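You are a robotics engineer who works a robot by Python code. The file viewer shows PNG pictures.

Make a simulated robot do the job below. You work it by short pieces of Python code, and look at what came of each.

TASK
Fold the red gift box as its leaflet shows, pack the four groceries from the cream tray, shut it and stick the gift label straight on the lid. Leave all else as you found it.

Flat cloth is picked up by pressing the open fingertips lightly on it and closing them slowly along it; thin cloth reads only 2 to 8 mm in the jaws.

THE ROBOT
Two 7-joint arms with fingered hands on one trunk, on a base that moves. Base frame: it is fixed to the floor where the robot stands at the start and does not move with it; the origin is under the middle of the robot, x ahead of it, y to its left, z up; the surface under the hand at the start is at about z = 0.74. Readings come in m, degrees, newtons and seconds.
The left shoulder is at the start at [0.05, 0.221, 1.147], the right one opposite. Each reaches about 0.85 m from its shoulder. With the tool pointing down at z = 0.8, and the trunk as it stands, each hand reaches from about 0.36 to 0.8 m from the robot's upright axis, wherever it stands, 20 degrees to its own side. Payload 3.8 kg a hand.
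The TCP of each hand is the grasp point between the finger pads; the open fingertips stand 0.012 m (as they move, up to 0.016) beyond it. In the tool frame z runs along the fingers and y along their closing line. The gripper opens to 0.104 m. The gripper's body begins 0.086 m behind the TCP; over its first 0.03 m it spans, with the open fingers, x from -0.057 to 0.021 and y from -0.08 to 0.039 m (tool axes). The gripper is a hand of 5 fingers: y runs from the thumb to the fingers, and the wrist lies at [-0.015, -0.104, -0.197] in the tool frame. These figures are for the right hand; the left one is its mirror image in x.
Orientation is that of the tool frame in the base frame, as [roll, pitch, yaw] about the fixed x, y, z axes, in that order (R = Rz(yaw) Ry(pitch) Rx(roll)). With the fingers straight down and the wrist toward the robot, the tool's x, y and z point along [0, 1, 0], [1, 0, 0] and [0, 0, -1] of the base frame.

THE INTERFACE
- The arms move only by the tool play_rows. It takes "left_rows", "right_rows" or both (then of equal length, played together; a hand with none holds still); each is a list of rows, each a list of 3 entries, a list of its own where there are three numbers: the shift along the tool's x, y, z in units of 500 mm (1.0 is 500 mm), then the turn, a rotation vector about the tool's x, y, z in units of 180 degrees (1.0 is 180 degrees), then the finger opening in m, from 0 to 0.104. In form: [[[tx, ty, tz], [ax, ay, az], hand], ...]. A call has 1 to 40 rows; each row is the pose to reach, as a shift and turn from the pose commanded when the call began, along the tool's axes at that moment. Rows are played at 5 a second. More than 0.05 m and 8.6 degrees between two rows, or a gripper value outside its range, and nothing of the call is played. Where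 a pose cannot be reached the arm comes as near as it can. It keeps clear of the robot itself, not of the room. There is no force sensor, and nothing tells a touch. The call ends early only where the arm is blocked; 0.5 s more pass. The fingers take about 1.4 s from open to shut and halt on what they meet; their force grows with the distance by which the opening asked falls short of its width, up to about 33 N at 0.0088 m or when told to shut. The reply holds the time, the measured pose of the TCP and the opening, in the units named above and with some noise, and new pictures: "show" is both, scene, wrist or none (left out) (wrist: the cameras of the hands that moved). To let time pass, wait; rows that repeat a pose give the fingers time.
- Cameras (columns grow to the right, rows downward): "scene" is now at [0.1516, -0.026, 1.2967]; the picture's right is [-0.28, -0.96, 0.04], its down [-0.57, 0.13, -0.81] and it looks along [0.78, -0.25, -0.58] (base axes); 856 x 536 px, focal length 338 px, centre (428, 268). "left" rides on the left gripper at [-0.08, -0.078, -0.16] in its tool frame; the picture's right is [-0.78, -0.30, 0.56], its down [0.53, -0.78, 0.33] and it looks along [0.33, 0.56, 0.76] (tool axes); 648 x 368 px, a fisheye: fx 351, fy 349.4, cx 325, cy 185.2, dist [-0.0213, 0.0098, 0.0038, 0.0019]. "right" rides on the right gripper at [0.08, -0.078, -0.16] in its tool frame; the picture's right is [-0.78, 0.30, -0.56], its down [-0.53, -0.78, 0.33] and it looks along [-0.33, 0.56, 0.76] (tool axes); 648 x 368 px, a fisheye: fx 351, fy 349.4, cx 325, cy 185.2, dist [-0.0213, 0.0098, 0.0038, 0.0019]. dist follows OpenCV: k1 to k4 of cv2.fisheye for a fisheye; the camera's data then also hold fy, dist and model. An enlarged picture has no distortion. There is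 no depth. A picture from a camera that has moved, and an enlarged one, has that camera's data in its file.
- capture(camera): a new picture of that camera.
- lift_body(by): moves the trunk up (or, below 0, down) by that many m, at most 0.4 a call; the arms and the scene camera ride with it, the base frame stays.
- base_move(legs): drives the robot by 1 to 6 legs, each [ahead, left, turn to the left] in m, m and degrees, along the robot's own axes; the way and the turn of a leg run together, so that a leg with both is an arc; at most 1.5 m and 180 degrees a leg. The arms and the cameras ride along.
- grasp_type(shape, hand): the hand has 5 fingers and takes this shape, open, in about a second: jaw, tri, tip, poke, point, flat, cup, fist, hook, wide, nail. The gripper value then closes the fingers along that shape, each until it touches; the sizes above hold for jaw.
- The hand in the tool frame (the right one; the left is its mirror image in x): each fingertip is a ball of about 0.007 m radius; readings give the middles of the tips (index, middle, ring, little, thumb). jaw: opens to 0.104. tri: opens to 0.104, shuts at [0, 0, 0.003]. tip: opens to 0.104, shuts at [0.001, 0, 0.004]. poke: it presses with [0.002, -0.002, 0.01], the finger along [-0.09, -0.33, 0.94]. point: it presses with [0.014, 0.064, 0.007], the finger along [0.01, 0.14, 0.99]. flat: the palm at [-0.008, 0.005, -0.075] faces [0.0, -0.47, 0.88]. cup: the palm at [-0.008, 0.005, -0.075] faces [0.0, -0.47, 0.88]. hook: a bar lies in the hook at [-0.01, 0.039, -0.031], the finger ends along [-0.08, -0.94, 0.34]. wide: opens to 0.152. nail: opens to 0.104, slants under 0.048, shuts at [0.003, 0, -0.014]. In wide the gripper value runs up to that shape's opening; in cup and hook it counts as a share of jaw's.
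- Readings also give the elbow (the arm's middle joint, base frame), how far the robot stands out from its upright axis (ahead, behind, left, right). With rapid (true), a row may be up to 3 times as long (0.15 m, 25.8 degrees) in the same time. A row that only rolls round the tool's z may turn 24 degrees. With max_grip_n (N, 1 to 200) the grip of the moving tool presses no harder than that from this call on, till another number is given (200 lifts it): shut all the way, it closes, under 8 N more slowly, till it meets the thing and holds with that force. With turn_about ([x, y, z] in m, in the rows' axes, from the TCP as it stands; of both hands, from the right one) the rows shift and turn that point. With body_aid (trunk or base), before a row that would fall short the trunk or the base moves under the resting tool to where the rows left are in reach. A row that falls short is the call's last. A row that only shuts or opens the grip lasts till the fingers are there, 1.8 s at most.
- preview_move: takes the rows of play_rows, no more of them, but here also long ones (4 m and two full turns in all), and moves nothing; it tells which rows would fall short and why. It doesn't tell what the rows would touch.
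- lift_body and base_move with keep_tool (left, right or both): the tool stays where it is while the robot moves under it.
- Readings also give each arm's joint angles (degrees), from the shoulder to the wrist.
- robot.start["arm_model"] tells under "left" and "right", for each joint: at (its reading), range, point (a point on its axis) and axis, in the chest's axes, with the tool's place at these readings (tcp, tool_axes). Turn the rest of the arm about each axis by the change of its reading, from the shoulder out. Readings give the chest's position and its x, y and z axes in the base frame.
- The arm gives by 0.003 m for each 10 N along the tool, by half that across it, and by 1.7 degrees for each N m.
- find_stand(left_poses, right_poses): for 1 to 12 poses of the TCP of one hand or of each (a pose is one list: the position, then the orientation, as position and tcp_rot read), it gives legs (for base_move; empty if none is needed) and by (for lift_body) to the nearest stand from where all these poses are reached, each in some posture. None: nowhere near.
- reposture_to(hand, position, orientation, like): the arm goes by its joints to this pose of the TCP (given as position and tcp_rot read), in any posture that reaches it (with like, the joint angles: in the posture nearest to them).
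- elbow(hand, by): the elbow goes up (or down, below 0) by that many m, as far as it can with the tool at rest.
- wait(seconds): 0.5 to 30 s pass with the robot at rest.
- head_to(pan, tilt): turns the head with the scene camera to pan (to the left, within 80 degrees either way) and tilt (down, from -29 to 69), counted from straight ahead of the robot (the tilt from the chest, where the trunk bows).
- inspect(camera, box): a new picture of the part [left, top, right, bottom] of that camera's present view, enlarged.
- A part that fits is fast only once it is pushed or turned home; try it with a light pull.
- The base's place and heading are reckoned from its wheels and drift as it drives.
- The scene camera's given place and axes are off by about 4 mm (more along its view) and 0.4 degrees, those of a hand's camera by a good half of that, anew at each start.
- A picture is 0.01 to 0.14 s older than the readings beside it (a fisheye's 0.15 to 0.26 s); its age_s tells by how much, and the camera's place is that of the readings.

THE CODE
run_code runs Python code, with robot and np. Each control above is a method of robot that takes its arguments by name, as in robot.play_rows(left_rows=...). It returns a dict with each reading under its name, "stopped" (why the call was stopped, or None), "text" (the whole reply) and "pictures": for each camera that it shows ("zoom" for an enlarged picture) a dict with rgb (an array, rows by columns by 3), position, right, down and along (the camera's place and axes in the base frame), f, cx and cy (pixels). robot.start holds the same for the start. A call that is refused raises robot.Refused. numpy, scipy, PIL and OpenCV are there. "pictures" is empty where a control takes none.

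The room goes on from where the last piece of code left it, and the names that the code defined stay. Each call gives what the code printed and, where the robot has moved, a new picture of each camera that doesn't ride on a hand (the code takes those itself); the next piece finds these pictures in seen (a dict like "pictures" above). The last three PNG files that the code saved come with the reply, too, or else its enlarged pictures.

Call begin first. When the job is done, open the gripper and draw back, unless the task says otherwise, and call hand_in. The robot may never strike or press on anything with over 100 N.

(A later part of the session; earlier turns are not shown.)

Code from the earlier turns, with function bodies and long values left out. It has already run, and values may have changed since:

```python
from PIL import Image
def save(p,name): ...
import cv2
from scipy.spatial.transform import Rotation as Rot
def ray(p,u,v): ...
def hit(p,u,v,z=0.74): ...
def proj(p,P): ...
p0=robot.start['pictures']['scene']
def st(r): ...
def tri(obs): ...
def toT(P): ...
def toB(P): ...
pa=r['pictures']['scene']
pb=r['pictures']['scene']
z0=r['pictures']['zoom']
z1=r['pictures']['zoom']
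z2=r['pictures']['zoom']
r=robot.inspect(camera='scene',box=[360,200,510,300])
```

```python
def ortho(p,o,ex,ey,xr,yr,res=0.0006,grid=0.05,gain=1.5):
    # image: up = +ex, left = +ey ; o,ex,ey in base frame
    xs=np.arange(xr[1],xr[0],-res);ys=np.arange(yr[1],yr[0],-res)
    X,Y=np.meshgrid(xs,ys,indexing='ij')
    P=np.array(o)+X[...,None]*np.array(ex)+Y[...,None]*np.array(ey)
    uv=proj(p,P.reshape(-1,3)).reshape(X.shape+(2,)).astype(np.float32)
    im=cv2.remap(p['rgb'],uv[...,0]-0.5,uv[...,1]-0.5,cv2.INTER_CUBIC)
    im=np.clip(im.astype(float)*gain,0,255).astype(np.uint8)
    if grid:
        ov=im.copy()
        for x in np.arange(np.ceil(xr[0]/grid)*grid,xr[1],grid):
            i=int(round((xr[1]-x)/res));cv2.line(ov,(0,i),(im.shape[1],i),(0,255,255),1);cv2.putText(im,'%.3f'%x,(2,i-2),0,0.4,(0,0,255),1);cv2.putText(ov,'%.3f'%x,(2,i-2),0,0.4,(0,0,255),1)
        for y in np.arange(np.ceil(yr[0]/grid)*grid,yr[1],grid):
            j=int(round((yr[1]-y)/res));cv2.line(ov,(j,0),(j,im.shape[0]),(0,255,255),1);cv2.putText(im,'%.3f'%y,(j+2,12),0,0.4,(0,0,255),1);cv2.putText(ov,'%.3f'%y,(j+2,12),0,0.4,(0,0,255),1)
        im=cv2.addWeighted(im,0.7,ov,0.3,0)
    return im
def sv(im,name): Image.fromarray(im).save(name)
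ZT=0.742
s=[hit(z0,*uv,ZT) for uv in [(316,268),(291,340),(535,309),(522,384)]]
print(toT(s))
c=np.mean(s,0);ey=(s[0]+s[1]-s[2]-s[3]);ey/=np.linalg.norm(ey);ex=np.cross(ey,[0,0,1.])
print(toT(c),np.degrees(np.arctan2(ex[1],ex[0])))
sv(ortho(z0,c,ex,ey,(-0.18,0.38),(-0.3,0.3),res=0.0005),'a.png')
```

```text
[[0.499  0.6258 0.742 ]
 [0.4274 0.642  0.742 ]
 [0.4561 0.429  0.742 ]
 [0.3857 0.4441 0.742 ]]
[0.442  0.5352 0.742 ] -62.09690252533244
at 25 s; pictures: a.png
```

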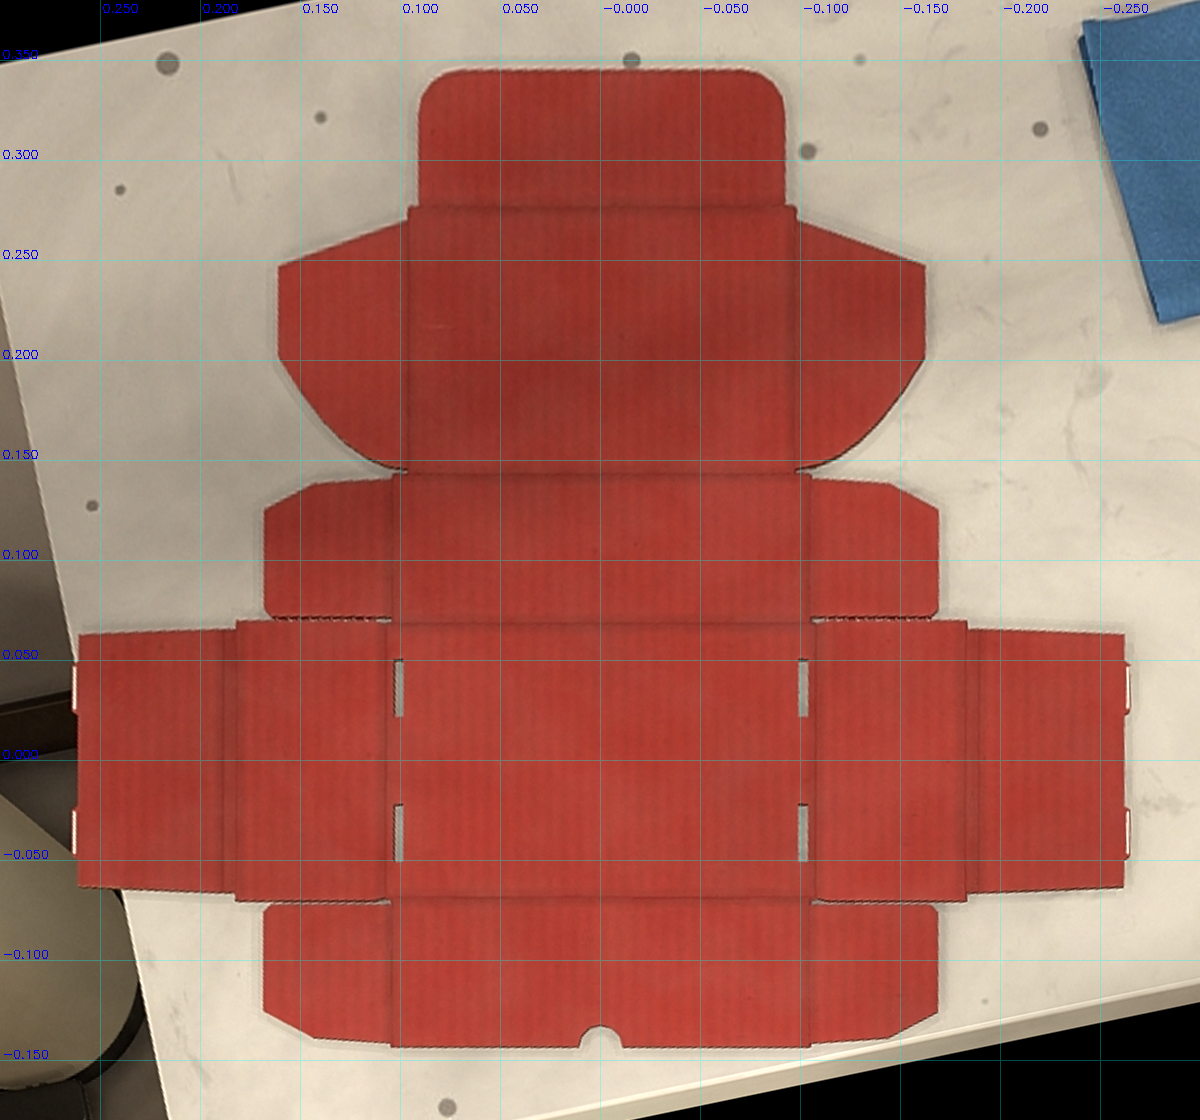

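```python
from scipy.spatial.transform import Slerp
CMD={};LAST={}
def RM(rpy): return Rot.from_euler('xyz',rpy,degrees=True).as_matrix()
def upd(r):
    if 'left_position' in r: LAST.clear();LAST.update(r)
    return r
def meas(h): return np.array(LAST[h+'_position']),RM(LAST[h+'_tcp_rot'])
def sync(*hs):
    for h in hs or('left','right'):
        p,R=meas(h);g=CMD[h][2] if h in CMD else 0.104
        CMD[h]=(p,R,g)
def interp(a,b,t):
    dr=Rot.from_matrix(a[1].T@b[1]).as_rotvec()
    return (a[0]+(b[0]-a[0])*t,a[1]@Rot.from_rotvec(dr*t).as_matrix(),a[2]+(b[2]-a[2])*t)
def nrows(a,b,v,w):
    return max(1,int(np.ceil(max(np.linalg.norm(b[0]-a[0])/v,np.degrees(Rot.from_matrix(a[1].T@b[1]).magnitude())/w)-1e-6)))
def fill(prev,wp):
    wp=list(wp)+[None]*(3-len(wp))
    return tuple(prev[i] if wp[i] is None else (np.array(wp[i],float) if i<2 else float(wp[i])) for i in range(3))
def torow(c,q):
    return [list(map(float,c[1].T@(q[0]-c[0])/0.5)),list(map(float,Rot.from_matrix(c[1].T@q[1]).as_rotvec()/np.pi)),float(q[2])]
def expand(W,v,w):
    hs=list(W);n=len(W[hs[0]]);cur={h:CMD[h] for h in hs};out={h:[] for h in hs}
    for i in range(n):
        nx={h:fill(cur[h],W[h][i]) for h in hs}
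        k=max(nrows(cur[h],nx[h],v,w) for h in hs)
        for h in hs: out[h]+=[interp(cur[h],nx[h],(j+1)/k) for j in range(k)]
        cur=nx
    return out
def play(left=None,right=None,v=0.03,w=7.0,quiet=False,**kw):
    W={h:x for h,x in(('left',left),('right',right)) if x}
    out=expand(W,v,w);hs=list(W);N=len(out[hs[0]])
    for i in range(0,N,40):
        rows={h+'_rows':[torow(CMD[h],q) for q in out[h][i:i+40]] for h in hs}
        r=upd(robot.play_rows(**rows,**kw))
        for h in hs: CMD[h]=out[h][min(i+40,N)-1]
        if r['stopped']:
            print('STOPPED:',r['stopped']);print(r['text'][:600]);sync(*hs);break
    if not quiet: rep(*hs)
    return r
def prev(left=None,right=None):
    W={h:x for h,x in(('left',left),('right',right)) if x};rows={}
    for h in W:
        cur=CMD[h];L=[]
        for wp in W[h]: cur=fill(cur,wp);L.append(torow(CMD[h],cur))
        rows[h+'_rows']=L
    r=robot.preview_move(**rows);return r['text']
# box frame
BX={}
def setbox(c,ang):
    BX['c']=np.array([c[0],c[1],0.]);BX['a']=ang;BX['R']=Rot.from_euler('z',ang,degrees=True).as_matrix()
def B(x,y,z): return BX['c']+BX['R']@np.array([x,y,z+Z0])
def iB(P): return BX['R'].T@(np.array(P)-BX['c'])-[0,0,Z0]
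Z0=0.74
setbox(c,-62.1)
def ORI(zd,yd,F=None):
    F=BX['R'] if F is None else F
    z=np.array(zd,float);z/=np.linalg.norm(z);y=np.array(yd,float);y-=z*(y@z);y/=np.linalg.norm(y)
    return F@np.stack([np.cross(y,z),y,z],1)
def tips(h):
    p,R=meas(h);return np.array(LAST[h+'_fingertips'])@R.T+p
def rep(*hs):
    for h in hs or('left','right'):
        p,R=meas(h);c=CMD[h]
        print(h,'box',iB(p),'err',BX['R'].T@(p-c[0]),'rot %.1f'%np.degrees(Rot.from_matrix(c[1].T@R).magnitude()),'g',LAST[h+'_grip_width'],'j',LAST[h+'_joint angles'],'elb',iB(LAST[h+'_elbow']))
def shape(h,s):
    r=upd(robot.grasp_type(shape=s,hand=h));CMD[h]=(CMD[h][0],CMD[h][1],min(0.104,r[h+'_grip_width']) if s!='wide' else 0.152)
    if r['stopped']:print('STOP',r['stopped'])
    return r
def cap(cam,name=None):
    p=robot.capture(camera=cam)['pictures'][cam]
    if name: save(p,name)
    return p
def zoom(cam,box,name=None,gain=1.3):
    p=robot.inspect(camera=cam,box=[int(b) for b in box])['pictures']['zoom']
    if name: sv(np.clip(p['rgb']*float(gain),0,255).astype(np.uint8),name)
    return p
r=upd(robot.lift_body(by=-0.2));sync();st(r)
for s_ in ['point','poke','flat','hook','tip','tri','nail','jaw']:
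    r=shape('right',s_);print(s_,r['right_fingertips'],r['right_grip_width'])
    if s_ in('point','poke','flat'): cap('right',s_+'.png')
```

```text
t 27.9 stop None
left [0.8312, 0.0543, 0.9062] [179.9, 0.1, 39.5] 0.1034 jaw elb [0.7185, 0.3859, 0.8872] j [25.7, 16.0, -13.8, 125.1, 10.2, -101.9, 20.7]
right [0.5857, -0.1644, 0.9527] [179.7, -0.1, 39.5] 0.1035 jaw elb [0.3089, -0.0049, 0.9008] j [34.6, 11.3, -13.7, 122.5, 8.7, -109.1, 18.6]
base [0.3889, 0.3221, -50.8] trunk [-0.225, 0.232] chest [0.395, 0.316, 1.1522]
point [[0.0142, 0.0656, -0.0019], [-0.0109, -0.0076, -0.0522], [-0.0245, -0.0106, -0.0603], [-0.0369, -0.0108, -0.0627], [0.0175, 0.0327, -0.0268]] 0.0
poke [[0.0024, 0.0068, 0.0051], [-0.008, -0.0028, -0.0413], [-0.0262, -0.0071, -0.05], [-0.0382, -0.0088, -0.0557], [0.0113, 0.0015, -0.0383]] 0.0
flat [[0.0099, 0.091, -0.018], [-0.0114, 0.1003, -0.0151], [-0.0315, 0.0936, -0.0191], [-0.0568, 0.069, -0.0297], [0.0451, 0.0554, -0.0478]] 0.0
hook [[0.0089, 0.0336, -0.016], [-0.0098, 0.0374, -0.0091], [-0.0283, 0.0347, -0.0135], [-0.0479, 0.026, -0.0272], [0.0486, 0.0488, -0.0419]] 0.0401
tip [[-0.0001, 0.0577, 0.002], [-0.0098, -0.0027, -0.0445], [-0.0253, -0.0055, -0.0514], [-0.0365, -0.0067, -0.058], [0.0045, -0.0563, 0.0024]] 0.0936
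tri [[0.0083, 0.0596, 0.002], [-0.009, 0.0561, 0.004], [-0.0253, -0.007, -0.0554], [-0.0364, -0.0079, -0.0617], [0.0002, -0.0588, 0.0021]] 0.1002
nail [[0.0002, 0.0594, 0.0027], [-0.0092, -0.003, -0.042], [-0.0253, -0.007, -0.0554], [-0.0364, -0.0079, -0.0617], [0.0002, -0.0603, 0.0019]] 0.104
jaw [[0.0061, 0.0557, 0.0044], [-0.0112, 0.052, 0.0039], [-0.0283, 0.0521, 0.0006], [-0.0429, 0.0473, -0.0156], [0.0002, -0.0603, 0.0019]] 0.0999
at 37 s; pictures: scene, point.png, poke.png, flat.png
```

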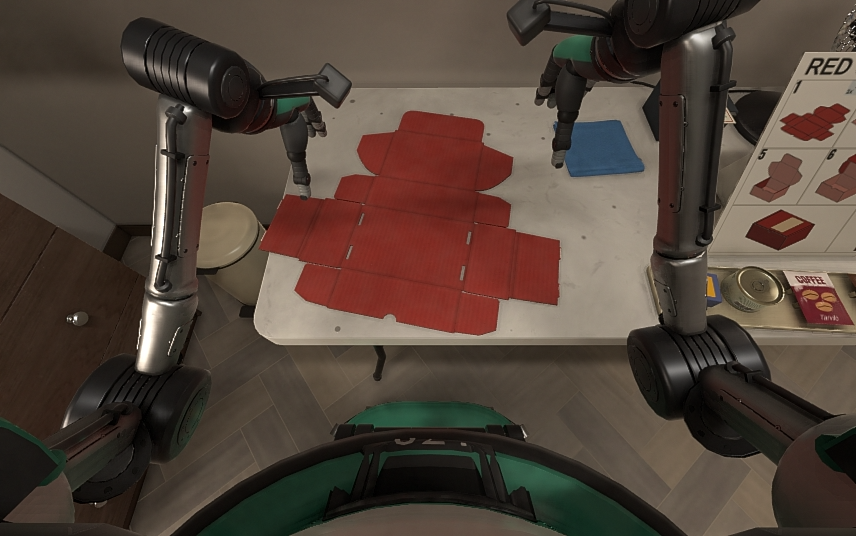

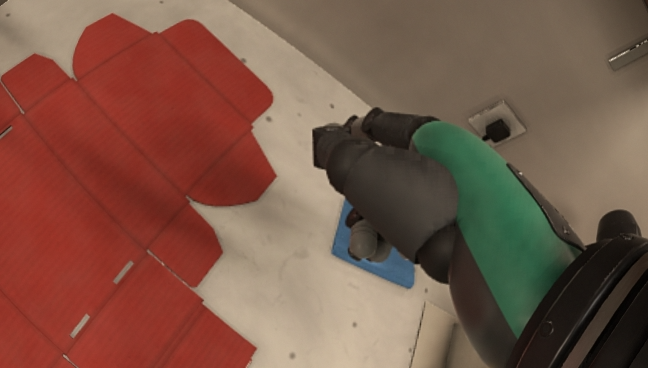

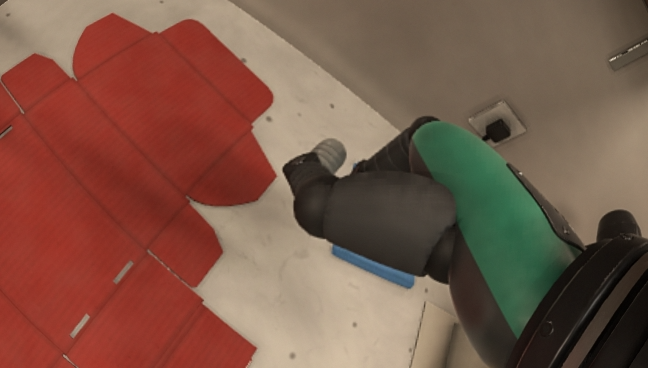

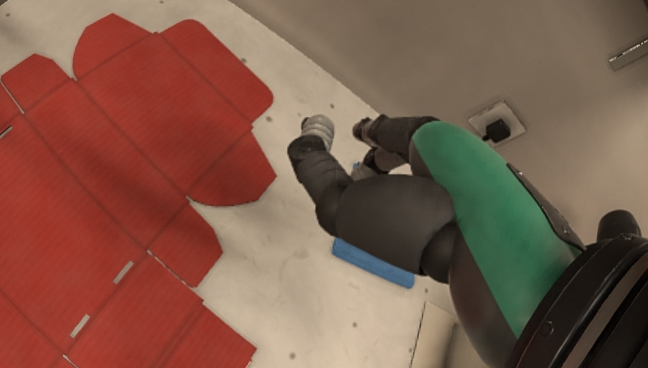

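```python
pS2=seen['scene']
zoom('scene',[440,180,580,340],'a.png')
zoom('right',[150,10,300,220],'b.png')
cap('left','c.png')
```

```text
at 37 s; pictures: a.png, b.png, c.png
```

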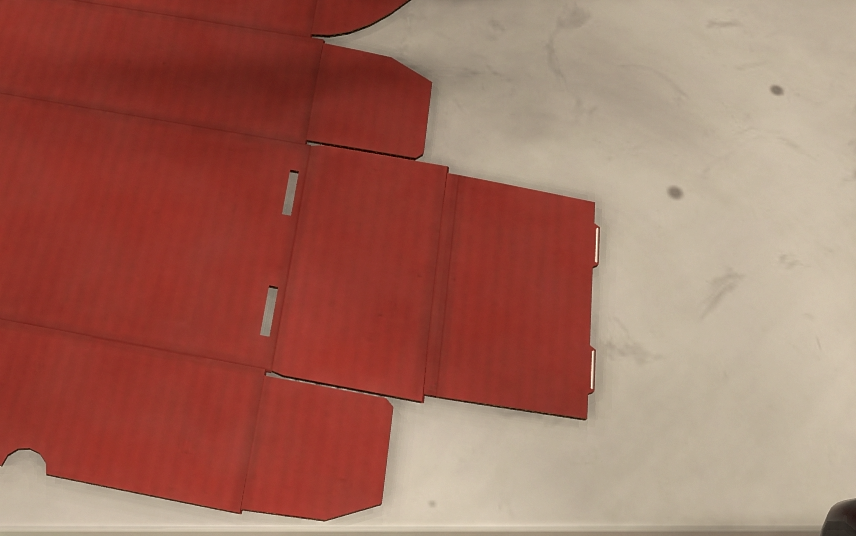

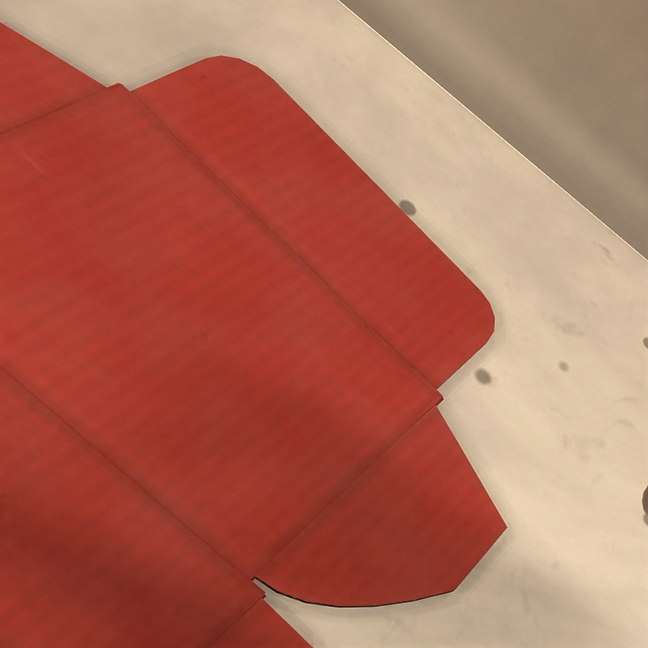

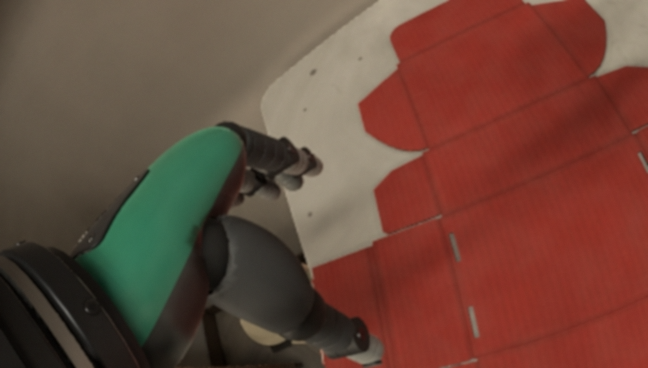

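```python
r=upd(robot.base_move(legs=[[-0.14,0.04,0]]));sync();st(r)
setbox(c,-50.8)
rep()
Rr=ORI([0,0,-1],[0,1,0])
print(prev(right=[(B(0.0,-0.03,0.2),Rr)],left=[(B(-0.05,0.33,0.2),None)]))
```

```text
t 38.5 stop None
left [0.7742, 0.1863, 0.9033] [-179.9, 0.1, 39.5] 0.1034 jaw elb [0.6631, 0.5223, 0.8881] j [25.7, 16.0, -13.8, 125.0, 10.2, -101.9, 20.7]
right [0.5299, -0.0324, 0.9497] [-179.9, 0.0, 39.4] 0.1029 jaw elb [0.2526, 0.1263, 0.9004] j [34.4, 11.3, -13.7, 122.4, 8.7, -109.0, 18.6]
base [0.3345, 0.4555, -50.7] trunk [-0.225, 0.231] chest [0.3397, 0.447, 1.1517]
left box [-0.0896  0.1764  0.1633] err [0. 0. 0.] rot 0.0 g 0.1034 j [25.7, 16.0, -13.8, 125.0, 10.2, -101.9, 20.7] elb [-0.4202  0.3027  0.1481]
right box [-0.0745 -0.1512  0.2097] err [0. 0. 0.] rot 0.0 g 0.1029 j [34.4, 11.3, -13.7, 122.4, 8.7, -109.0, 18.6] elb [-0.3727 -0.2657  0.1604]
every row is in reach
left fingertips at the last pose, as now bent (base frame): [[0.95, 0.205, 0.939], [0.964, 0.215, 0.938], [0.978, 0.225, 0.942], [0.988, 0.237, 0.961], [0.881, 0.299, 0.94]]
right fingertips at the last pose, as now bent (base frame): [[0.711, 0.027, 0.938], [0.724, 0.016, 0.938], [0.735, 0.003, 0.942], [0.742, -0.01, 0.961], [0.625, -0.051, 0.94]]
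at 38 s; pictures: scene
```

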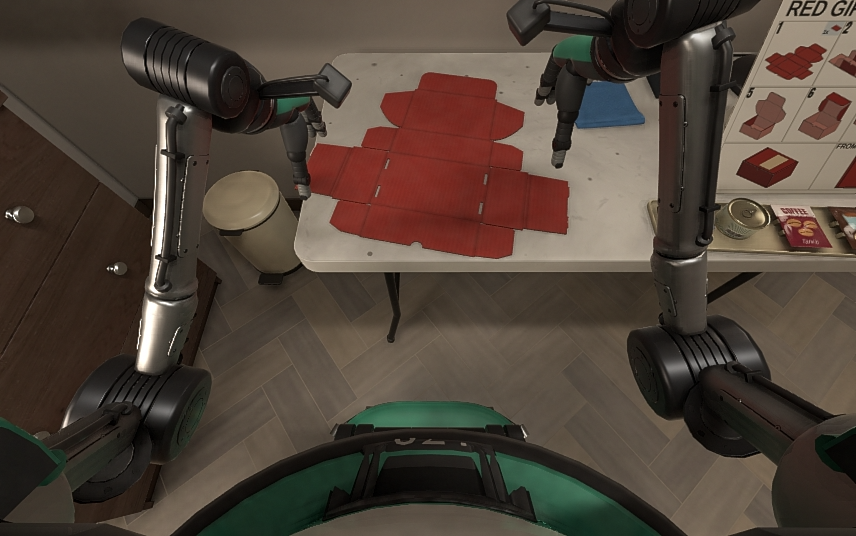

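```python
Rr=ORI([0,1,-0.0],[0.85,0,0.53])
print(prev(right=[(B(-0.1,0.0,0.3),Rr)],left=[(B(-0.1,0.33,0.2),None)]))
r=play(right=[(B(-0.1,0.0,0.3),Rr)],left=[(B(-0.1,0.33,0.2),None)])
def toolview(p,h,x=0.0):
    P,R=meas(h)
    return ortho(p,P+R[:,0]*x,R[:,1],R[:,2],(-0.12,0.12),(-0.22,0.03),res=0.0005,grid=0.02,gain=1.6)
def zoomat(cam,P,half,name=None,gain=1.3):
    p=cap(cam);u,v=proj(p,P)[0];H,W=p['rgb'].shape[:2]
    hw=half*(1.6 if cam=='scene' else 1)
    return zoom(cam,[max(0,u-hw),max(0,v-half),min(W,u+hw),min(H,v+half)],name,gain)
ims=[]
for s_,g in [('jaw',0.104),('jaw',0.0),('poke',None),('point',None),('nail',0.03),('flat',None)]:
    shape('right',s_)
    if g is not None: play(right=[(None,None,g)],quiet=True)
    upd(robot.wait(seconds=0.5))
    P,R=meas('right');z=zoomat('scene',P-R[:,2]*0.08,100)
    ims.append(toolview(z,'right'));print(s_,g,LAST['right_fingertips'])
sv(np.vstack([np.hstack(ims[:3]),np.hstack(ims[3:])]),'a.png')
```

```text
every row is in reach
left fingertips at the last pose, as now bent (base frame): [[0.919, 0.244, 0.939], [0.933, 0.254, 0.938], [0.946, 0.264, 0.942], [0.956, 0.276, 0.961], [0.849, 0.338, 0.94]]
right fingertips at the last pose, as now bent (base frame): [[0.662, 0.052, 1.076], [0.669, 0.043, 1.063], [0.672, 0.033, 1.05], [0.661, 0.016, 1.035], [0.6, 0.124, 1.01]]
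left box [-0.101   0.3283  0.2025] err [-0.001  -0.0017  0.0025] rot 0.0 g 0.1034 j [23.3, 25.7, 11.4, 123.8, 28.9, -103.4, 5.5] elb [-0.436   0.3583  0.1656]
right box [-0.1001  0.0005  0.3   ] err [-0.0001  0.0005  0.    ] rot 0.1 g 0.0963 j [11.0, 9.9, -8.2, 113.8, 101.6, -41.7, -9.7] elb [-0.482  -0.2621  0.1208]
jaw 0.104 [[0.0056, 0.0575, 0.0031], [-0.0107, 0.0594, 0.0037], [-0.0281, 0.06, -0.0006], [-0.0417, 0.0541, -0.0166], [-0.0002, -0.0587, 0.0009]]
jaw 0.0 [[0.0058, 0.0555, 0.0035], [-0.0101, 0.0029, 0.0046], [-0.0279, 0.0044, -0.0005], [-0.0433, 0.0064, -0.0115], [0.0011, -0.0082, 0.003]]
poke None [[0.0021, 0.0009, 0.0029], [-0.0093, -0.0038, -0.0467], [-0.025, -0.0065, -0.0547], [-0.037, -0.0084, -0.0621], [0.0058, -0.0028, -0.0413]]
point None [[0.0139, 0.0589, 0.0026], [-0.0096, -0.0074, -0.0576], [-0.0251, -0.0092, -0.063], [-0.0378, -0.0101, -0.0667], [0.0183, 0.0306, -0.0271]]
nail 0.03 [[0.0026, 0.0226, -0.0138], [-0.009, -0.0041, -0.0461], [-0.0242, -0.007, -0.0542], [-0.0369, -0.0077, -0.0612], [0.0016, -0.0236, -0.0156]]
flat None [[0.011, 0.0968, -0.0251], [-0.0093, 0.1063, -0.0197], [-0.0318, 0.0984, -0.024], [-0.0546, 0.0756, -0.037], [0.0396, 0.0575, -0.0467]]
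at 59 s; pictures: scene, a.png
```

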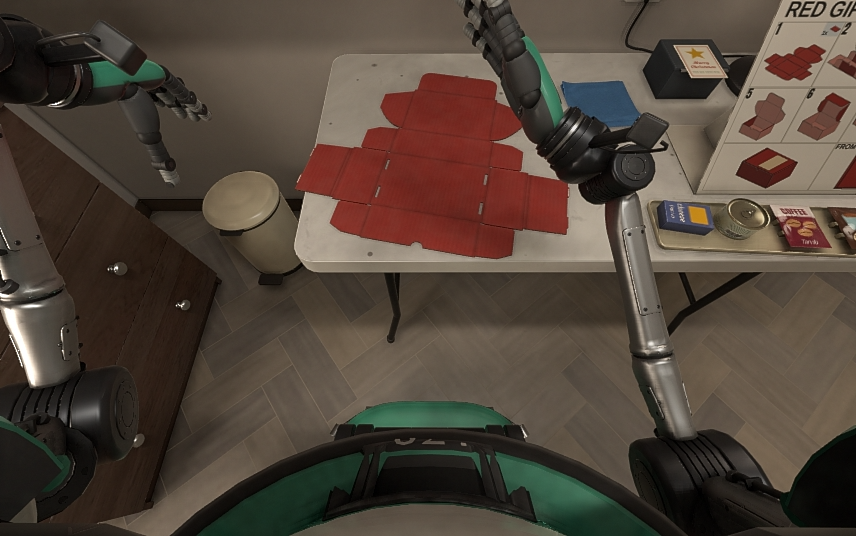

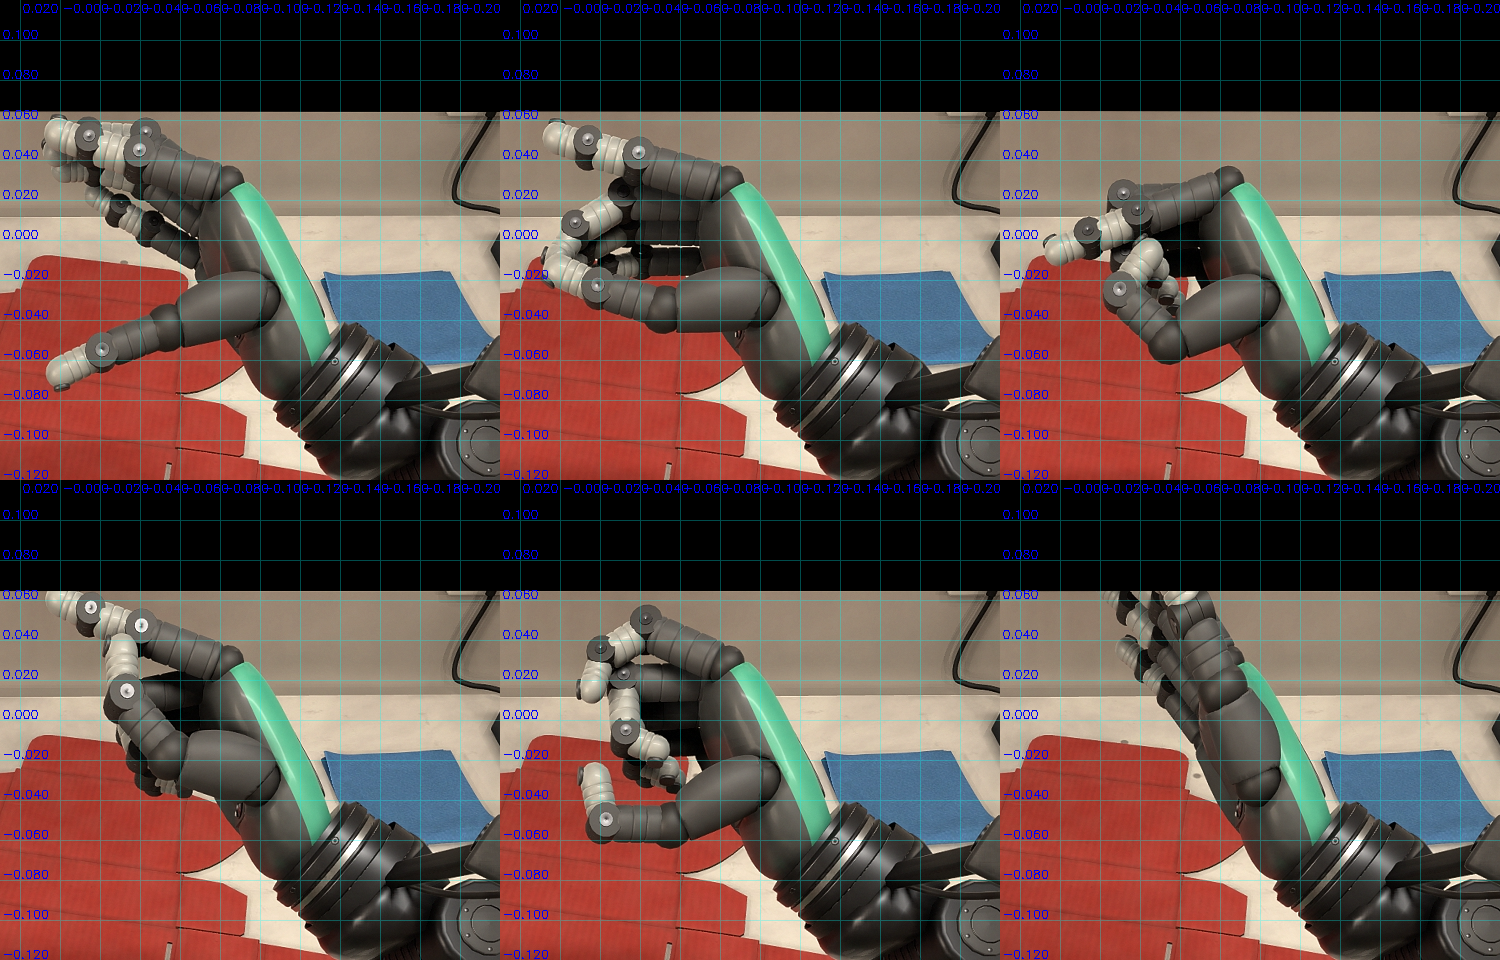

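```python
r=upd(robot.head_to(pan=0,tilt=35))
ims=[]
for s_,g in [('jaw',0.104),('jaw',0.05),('jaw',0.0),('tri',0.0),('tip',0.0),('hook',0.104)]:
    if LAST['right_shape']!=s_: shape('right',s_)
    if g is not None: play(right=[(None,None,g)],quiet=True)
    upd(robot.wait(seconds=0.5))
    P,R=meas('right');z=zoomat('scene',P-R[:,2]*0.08,120)
    ims.append(toolview(z,'right'));print(s_,g,LAST['right_grip_width'],LAST['right_fingertips'])
sv(np.vstack([np.hstack(ims[:3]),np.hstack(ims[3:])]),'a.png')
```

```text
jaw 0.104 0.0971 [[0.006, 0.0584, 0.0028], [-0.0121, 0.0597, 0.0037], [-0.0272, 0.0589, 0.0011], [-0.0428, 0.0565, -0.0191], [-0.0004, -0.0588, 0.0018]]
jaw 0.05 0.0496 [[0.0057, 0.0324, 0.0047], [-0.0112, 0.0324, 0.0028], [-0.0274, 0.0334, 0.0008], [-0.0422, 0.0353, -0.0119], [0.0001, -0.0321, 0.0028]]
jaw 0.0 0.0 [[0.0071, 0.0027, 0.004], [-0.0115, 0.0036, 0.0032], [-0.0274, 0.0037, -0.0001], [-0.0421, 0.0054, -0.0118], [-0.001, 0.0029, 0.0005]]
tri 0.0 0.0218 [[0.0085, 0.047, 0.0069], [-0.009, 0.002, 0.0029], [-0.0247, -0.0074, -0.056], [-0.0373, -0.0082, -0.0634], [0.0019, 0.0033, 0.0004]]
tip 0.0 0.0 [[0.0022, 0.0059, 0.0053], [-0.0079, -0.0031, -0.0478], [-0.0255, -0.0071, -0.0548], [-0.0364, -0.008, -0.062], [-0.0002, -0.0049, 0.0031]]
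hook 0.104 0.0399 [[0.0079, 0.0324, -0.016], [-0.0106, 0.0374, -0.0095], [-0.0286, 0.0306, -0.0159], [-0.0466, 0.0212, -0.03], [0.0488, 0.0485, -0.0416]]
at 84 s; pictures: scene, a.png
```

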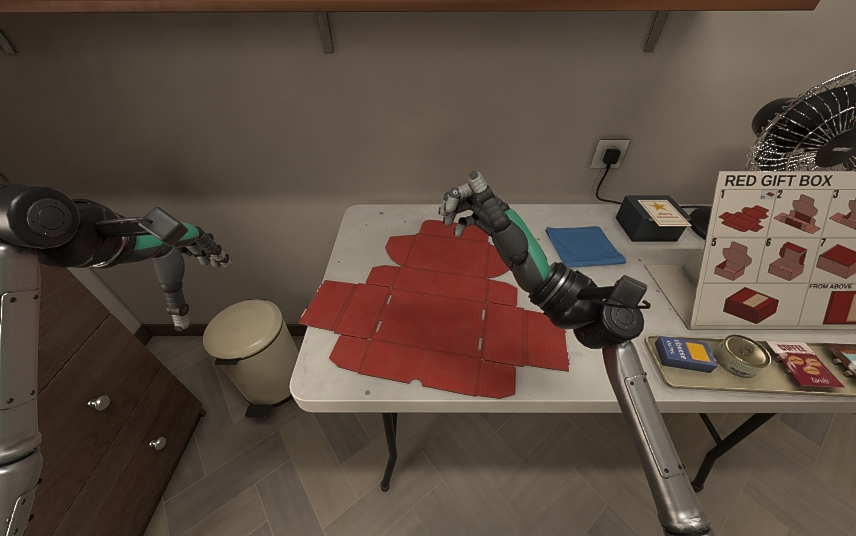

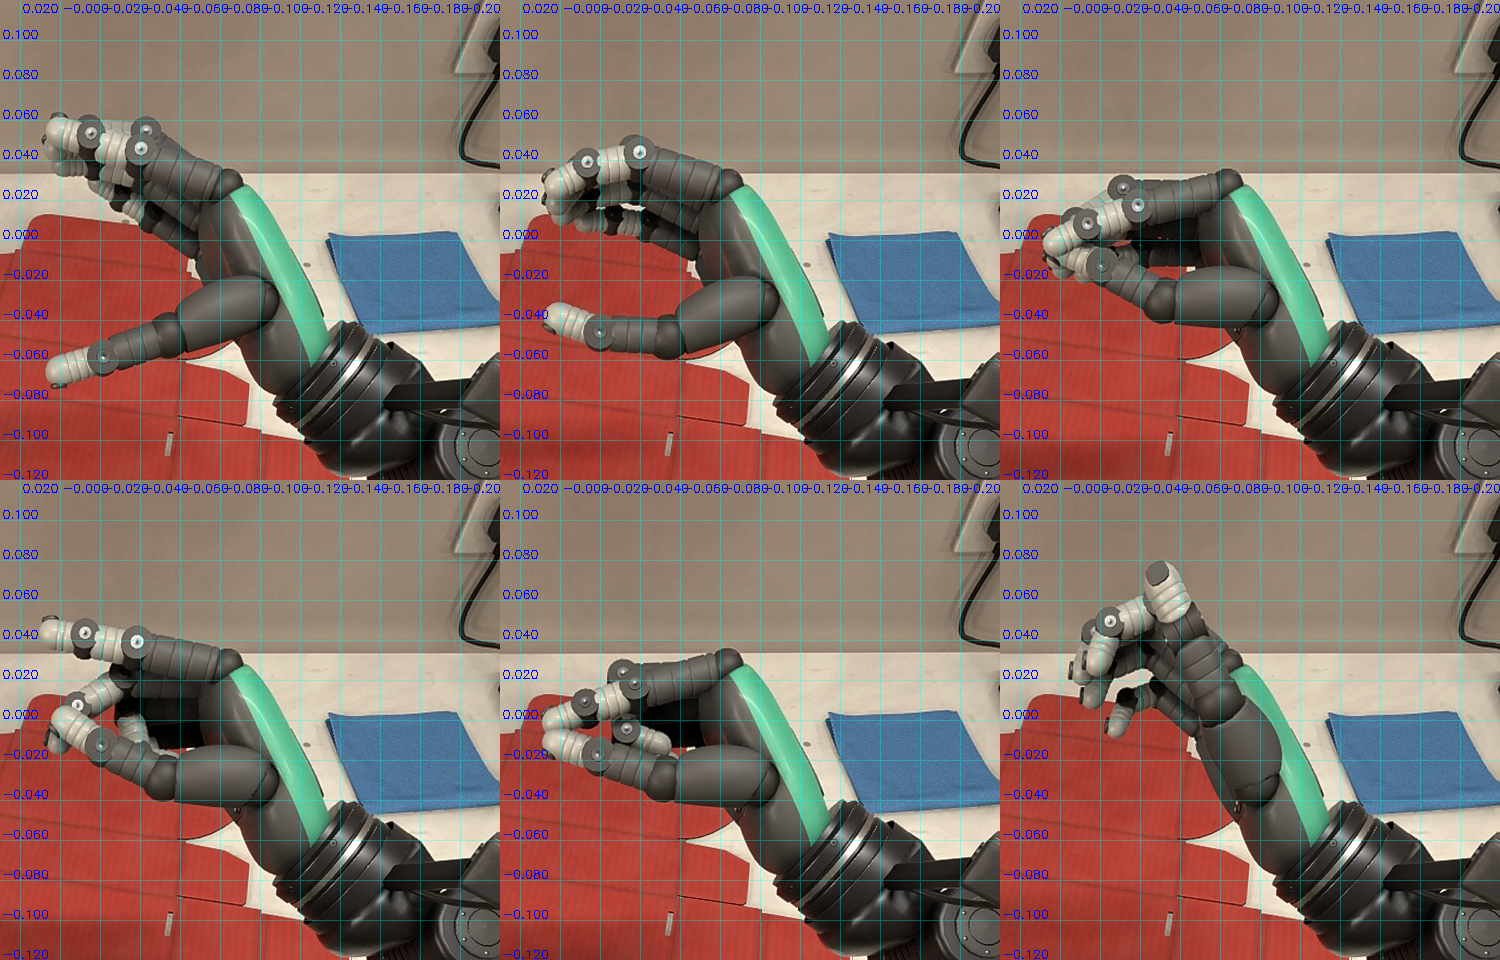

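```python
shape('right','poke');shape('left','poke')
r=upd(robot.head_to(pan=0,tilt=45))
DN=ORI([0,0,-1],[1,0,0])
RR=ORI([0.3,0.4,-1],[1,0.6,0]);RL=ORI([0.3,-0.4,-1],[1,-0.6,0])
CAL=[];ims=[]
def calshot(h):
    T=[]
    for i in range(3):
        upd(robot.wait(seconds=0.5));T.append(tips(h)[0])
    T=np.mean(T,0);z=zoomat('scene',T,45);u,v=proj(z,T)[0]
    CAL.append((z,T))
    M=np.array([[3,0,150-3*(u-0.5)],[0,3,150-3*(v-0.5)]])
    im=cv2.warpAffine(z['rgb'],M,(300,300),flags=cv2.INTER_CUBIC);im=np.clip(im*1.4,0,255).astype(np.uint8)
    d=(T-z['position'])@z['along'];rad=3*z['f']*0.007/d
    cv2.circle(im,(150,150),int(rad),(0,255,0),1);cv2.circle(im,(150,150),1,(0,255,0),1)
    ims.append(im)
for pr,pl in [((-0.12,-0.12,0.04),(-0.12,0.2,0.04)),((0.12,-0.15,0.04),(0.12,0.17,0.04)),((-0.15,-0.12,0.22),(-0.15,0.17,0.22)),((0.0,-0.3,0.1),(0,0.02,0.1))]:
    play(right=[(B(*pr),RR)],left=[(B(*pl),RL)])
    calshot('left');calshot('right')
sv(np.vstack([np.hstack(ims[:4]),np.hstack(ims[4:])]),'a.png')
```

```text
left box [-0.1217  0.2016  0.042 ] err [-0.0017  0.0016  0.002 ] rot 0.3 g 0.0 j [-7.6, 14.4, 9.7, 116.9, 59.0, -55.2, -36.0] elb [-0.5784  0.3055  0.1298]
right box [-0.1201 -0.119   0.0405] err [-0.0001  0.001   0.0005] rot 0.3 g 0.0002 j [-5.6, 31.2, -10.2, 119.6, 47.0, -37.8, -10.0] elb [-0.5549 -0.3616  0.1566]
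left box [0.1197 0.1708 0.0414] err [-0.0003  0.0008  0.0014] rot 0.2 g 0.0 j [43.6, 11.8, -7.1, 57.0, 61.2, -46.9, -44.5] elb [-0.3408  0.2808  0.1911]
right box [ 0.1198 -0.1482  0.0423] err [-0.0002  0.0018  0.0023] rot 0.4 g 0.0002 j [44.5, 18.6, -19.8, 58.5, 69.9, -40.6, -39.0] elb [-0.3402 -0.299   0.1985]
left box [-0.1497  0.1702  0.2226] err [0.0003 0.0002 0.0026] rot 0.2 g 0.0 j [2.1, 25.6, 10.9, 141.3, 54.3, -73.4, -1.8] elb [-0.5277  0.358   0.1429]
right box [-0.1516 -0.1187  0.2212] err [-0.0016  0.0013  0.0012] rot 0.3 g 0.0002 j [3.1, 39.8, 0.4, 143.3, 49.0, -62.2, 13.9] elb [-0.5167 -0.4036  0.1805]
left box [-0.0006  0.0228  0.1005] err [-0.0006  0.0028  0.0005] rot 0.1 g 0.0 j [25.2, 12.2, -22.9, 100.5, 31.1, -50.3, -0.9] elb [-0.4186  0.2778  0.1395]
right box [ 0.0002 -0.2997  0.102 ] err [0.0002 0.0003 0.002 ] rot 0.4 g 0.0002 j [18.7, 40.5, 0.4, 89.4, 82.9, -52.6, -36.3] elb [-0.4541 -0.4055  0.192 ]
at 111 s; pictures: scene, a.png
```

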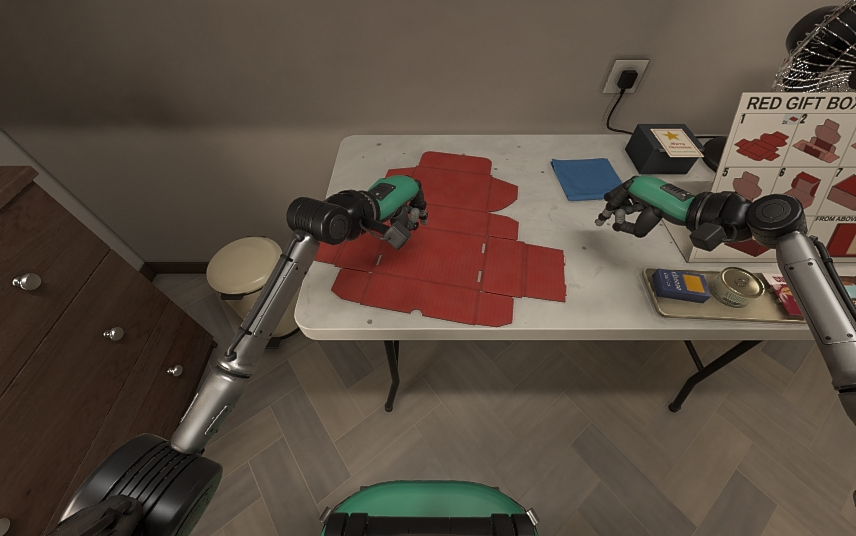

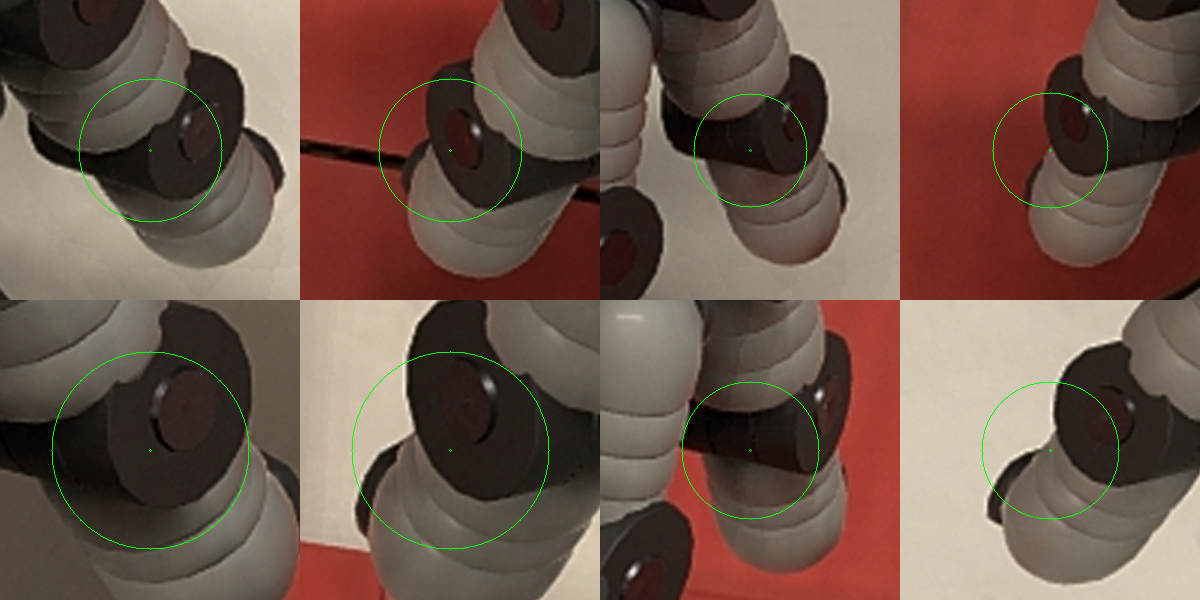

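```python
from scipy.optimize import least_squares
obs=np.array([(205,200),(176,208),(187,210),(184,210),(205,245),(163,250),(180,208),(169,218)],float)
def corr(p,x):
    A=np.stack([p['right'],p['down'],p['along']],1);q=dict(p)
    q['position']=np.array(p['position'])+A@x[:3];A2=A@Rot.from_rotvec(x[3:]).as_matrix()
    q['right'],q['down'],q['along']=A2.T;return q
def resid(x):
    R=[]
    for (z,T),o in zip(CAL,obs):
        uv=proj(z,T)[0]+(o-150)/3;d=(T-z['position'])@z['along']
        R+=list((proj(corr(z,x),T)[0]-uv)*d/z['f']/0.0006)
    return np.array(R+list(x[:3]/0.004)+list(x[3:]/0.007))
s=least_squares(resid,np.zeros(6));print(s.x,np.degrees(s.x[3:]),resid(s.x)[:16]*0.6)
CC={'scene':s.x,'left':np.zeros(6),'right':np.zeros(6)}
def cap(cam,name=None):
    p=robot.capture(camera=cam)['pictures'][cam]
    if name: save(p,name)
    return corr(p,CC[cam])
def zoom(cam,box,name=None,gain=1.3):
    p=robot.inspect(camera=cam,box=[int(b) for b in box])['pictures']['zoom']
    if name: sv(np.clip(p['rgb']*float(gain),0,255).astype(np.uint8),name)
    return corr(p,CC[cam])
# touch the bare table with the right fingertip
def tipto(h,P,R,off=None):
    if off is None: off=np.array([0.002 if h=='right' else -0.002,0.001,0.003])
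    return (np.array(P)-R@off,R)
play(right=[(B(-0.12,-0.22,0.1),DN)],left=[(B(-0.1,0.3,0.18),DN)])
play(right=[(B(-0.1,-0.3,0.1),DN)],quiet=True)
play(right=[(B(-0.1,-0.3,0.025),DN)])
for z in np.arange(0.016,0.005,-0.002):
    play(right=[(B(-0.1,-0.3,z),DN)],quiet=True)
    print('%.3f'%z,iB(meas('right')[0]),iB(tips('right')[0]),LAST['right_fingertips'][0])
play(right=[(B(-0.1,-0.3,0.05),DN)])
```

```text
[ 0.0004 -0.0061 -0.0042 -0.     -0.006  -0.0012] [-0.0028 -0.3424 -0.0707] [-0.6157  0.5356 -0.2694  0.2901  0.7155 -0.3975 -0.7217 -0.3478  0.2006 -0.3372  0.1946 -0.5347  0.3394  0.7512  0.1679 -0.098 ]
left box [-0.1004  0.3006  0.1816] err [-0.0004  0.0006  0.0016] rot 0.2 g 0.0 j [19.9, 34.0, 3.7, 125.3, 32.6, -96.5, 16.0] elb [-0.4535  0.3918  0.177 ]
right box [-0.1201 -0.22    0.1002] err [-0.0001 -0.      0.0002] rot 0.4 g 0.0002 j [10.6, 40.0, -11.9, 129.0, 23.6, -83.0, 32.3] elb [-0.4858 -0.3964  0.181 ]
right box [-0.0983 -0.3016  0.0277] err [ 0.0017 -0.0016  0.0027] rot 0.3 g 0.0002 j [2.6, 42.0, -4.3, 114.8, 28.9, -65.3, 21.6] elb [-0.5155 -0.4092  0.1859]
0.016 [-0.0994 -0.3002  0.0174] [-0.0992 -0.2973  0.0145] [0.0029, 0.0002, 0.0029]
0.014 [-0.1005 -0.2996  0.0151] [-0.1003 -0.2967  0.0122] [0.0029, 0.0002, 0.0029]
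0.012 [-0.098  -0.2996  0.0133] [-0.0978 -0.2967  0.0104] [0.0029, 0.0002, 0.0029]
0.010 [-0.0986 -0.3004  0.0125] [-0.0984 -0.2975  0.0096] [0.0029, 0.0002, 0.0029]
0.008 [-0.0991 -0.2997  0.0111] [-0.0989 -0.2968  0.0082] [0.0029, 0.0002, 0.0029]
0.006 [-0.099  -0.2993  0.0107] [-0.0997 -0.2974  0.0075] [0.0019, -0.0007, 0.0032]
right box [-0.0987 -0.301   0.0539] err [ 0.0013 -0.001   0.0039] rot 0.4 g 0.0002 j [3.6, 43.3, -2.7, 117.8, 30.7, -69.0, 22.3] elb [-0.5134 -0.4169  0.1904]
at 120 s; pictures: scene
```

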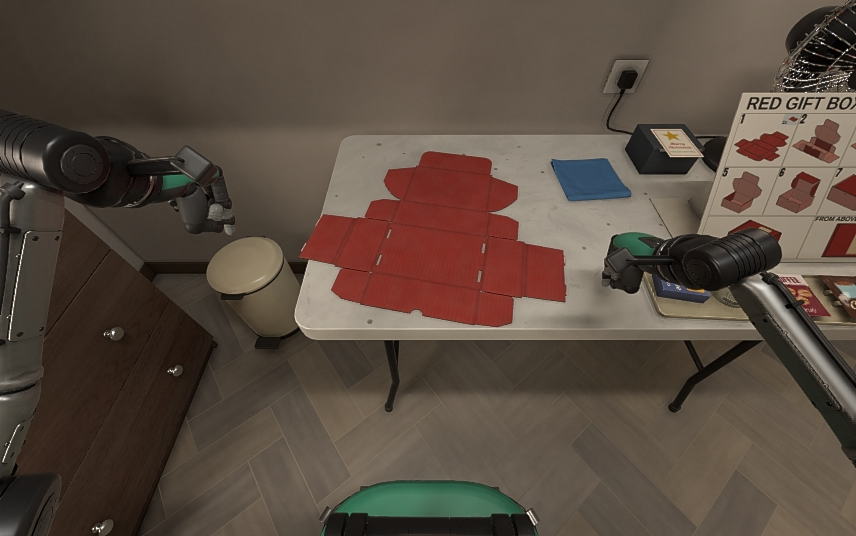

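```python
Z0=0.7405
play(right=[(B(-0.12,-0.33,0.15),DN)],quiet=True)
z0=zoom('scene',[280,140,600,345])
def redmask(im):
    im=im.astype(float);return (im[...,0]>1.6*im[...,1])&(im[...,0]>1.6*im[...,2])&(im[...,0]>25)
def slots(p):
    res=0.0005;xr=(-0.3,0.15);yr=(-0.3,0.35)
    im=ortho(p,B(0,0,0.001),BX['R'][:,0],BX['R'][:,1],xr,yr,res=res,grid=0,gain=1)
    m=(~redmask(im)).astype(np.uint8);n_,lab,stt,cen=cv2.connectedComponentsWithStats(m)
    S=[B(xr[1]-cen[i][1]*res,yr[1]-cen[i][0]*res,0) for i in range(1,n_) if 200<stt[i,4]<900 and max(stt[i,2:4])<70]
    return S
S=slots(z0);print([iB(s) for s in S])
def fitslots(S):
    Q=np.array([iB(s)[:2] for s in S]);c_=Q.mean(0);L=Q[Q[:,1]>c_[1]].mean(0);Rr=Q[Q[:,1]<c_[1]].mean(0);d=L-Rr
    print('span',np.linalg.norm(d))
    return B(*c_,0),BX['a']+np.degrees(np.arctan2(-d[0],d[1]))
TF=dict(BX)
c1,a1=fitslots(S);setbox(c1,a1);print(toT(c1),a1)
sv(ortho(z0,B(0,0,0.0015),BX['R'][:,0],BX['R'][:,1],(-0.24,0.38),(-0.3,0.3),res=0.0005),'a.png')
```

```text
[array([0.0611, 0.098 , 0.    ]), array([ 0.0216, -0.1025,  0.    ]), array([-0.0107,  0.1122,  0.    ]), array([-0.0502, -0.0884,  0.    ])]
span 0.20442565215676045
[0.4476 0.5399 0.7405] -61.94587938654904
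at 121 s; pictures: scene, a.png
```

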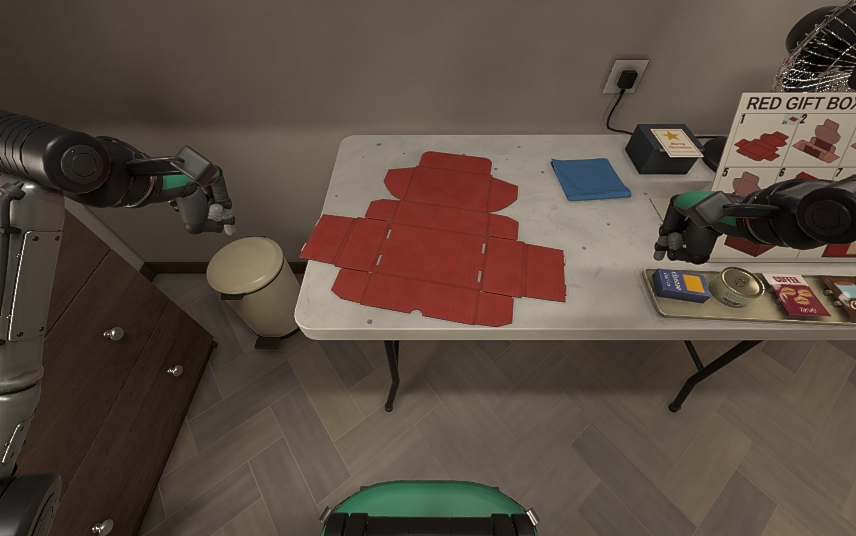

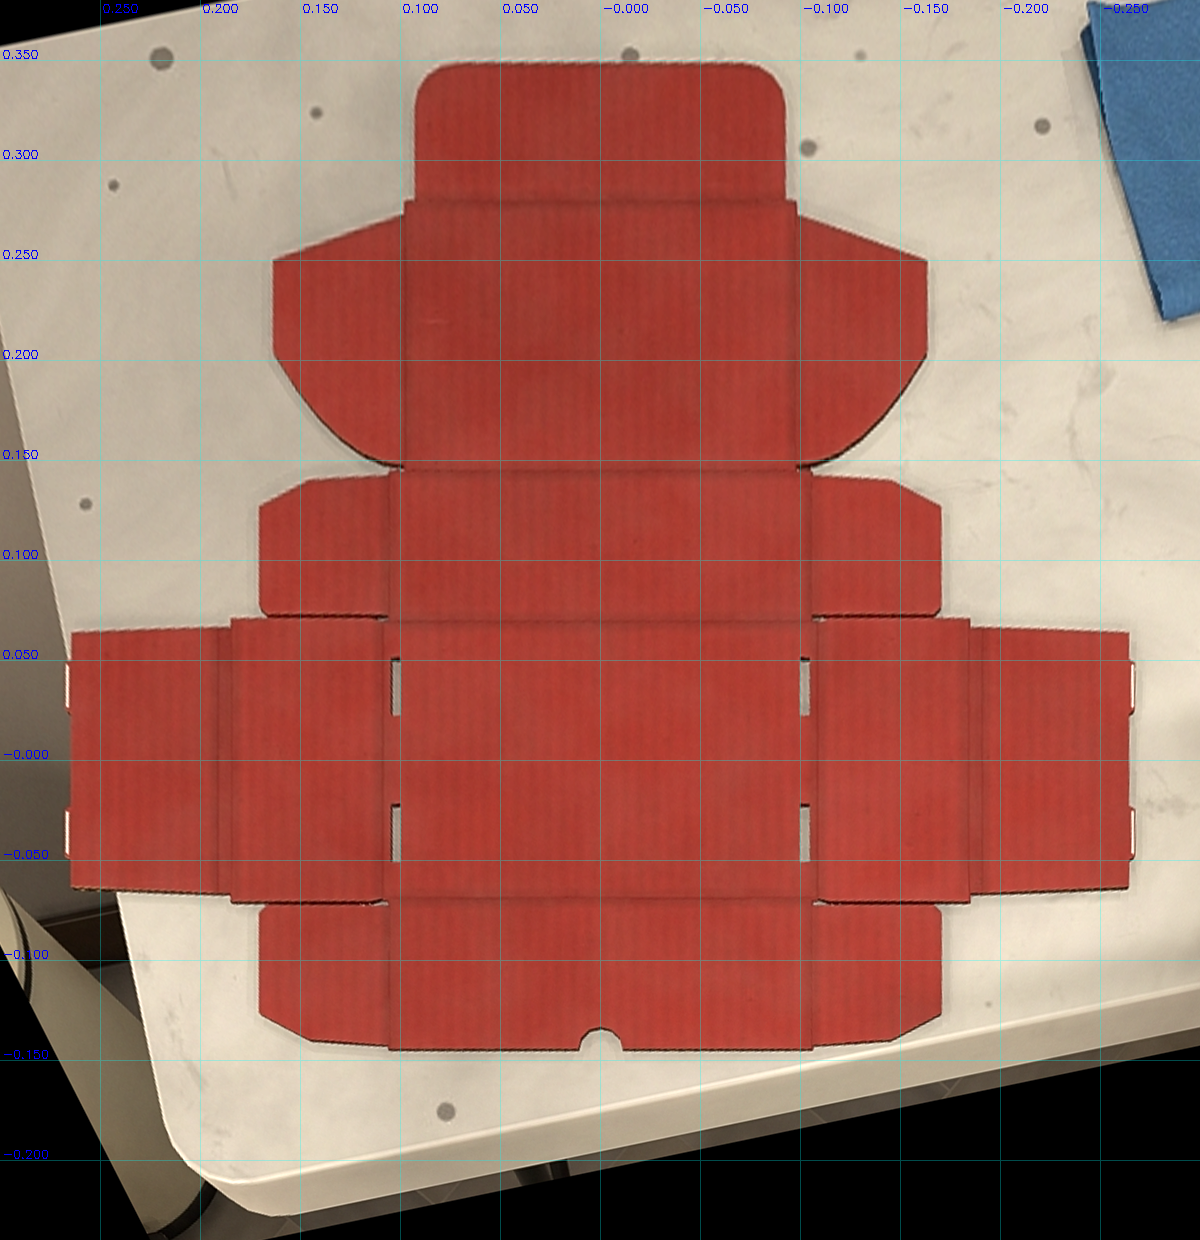

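```python
TA=-50.4
RTb=Rot.from_euler('z',TA,degrees=True).as_matrix()
TC=B(0,0,0)+RTb@np.array([-0.1704,0.249,0])   # table's front-left corner
def T_(u,v,z): return TC+RTb@np.array([u,v,z])
def iT(P): return (np.array(P)-TC)@RTb
print('robot in table frame',iT([*LAST['robot x, y, heading'][:2],Z0]))
r=upd(robot.head_to(pan=80,tilt=20));pc=corr(r['pictures']['scene'],CC['scene']);save(pc,'a.png')
for z in (0.6,0.7,0.8,0.9):
    print(z,[iT(hit(pb,*uv,z))[:2] for uv in [(115,353),(228,339),(0,500),(130,482)]])
```

```text
robot in table frame [-0.4109 -0.244   0.    ]
0.6 [array([-1.3109,  0.6864]), array([-0.8745,  0.6906]), array([-1.2409,  0.0655]), array([-0.9338,  0.0483])]
0.7 [array([-1.1961,  0.536 ]), array([-0.8071,  0.5397]), array([-1.1337, -0.0176]), array([-0.8599, -0.0329])]
0.8 [array([-1.0813,  0.3855]), array([-0.7396,  0.3888]), array([-1.0265, -0.1007]), array([-0.786 , -0.1142])]
0.9 [array([-0.9665,  0.2351]), array([-0.6721,  0.2379]), array([-0.9193, -0.1838]), array([-0.7121, -0.1954])]
at 123 s; pictures: scene, a.png
```

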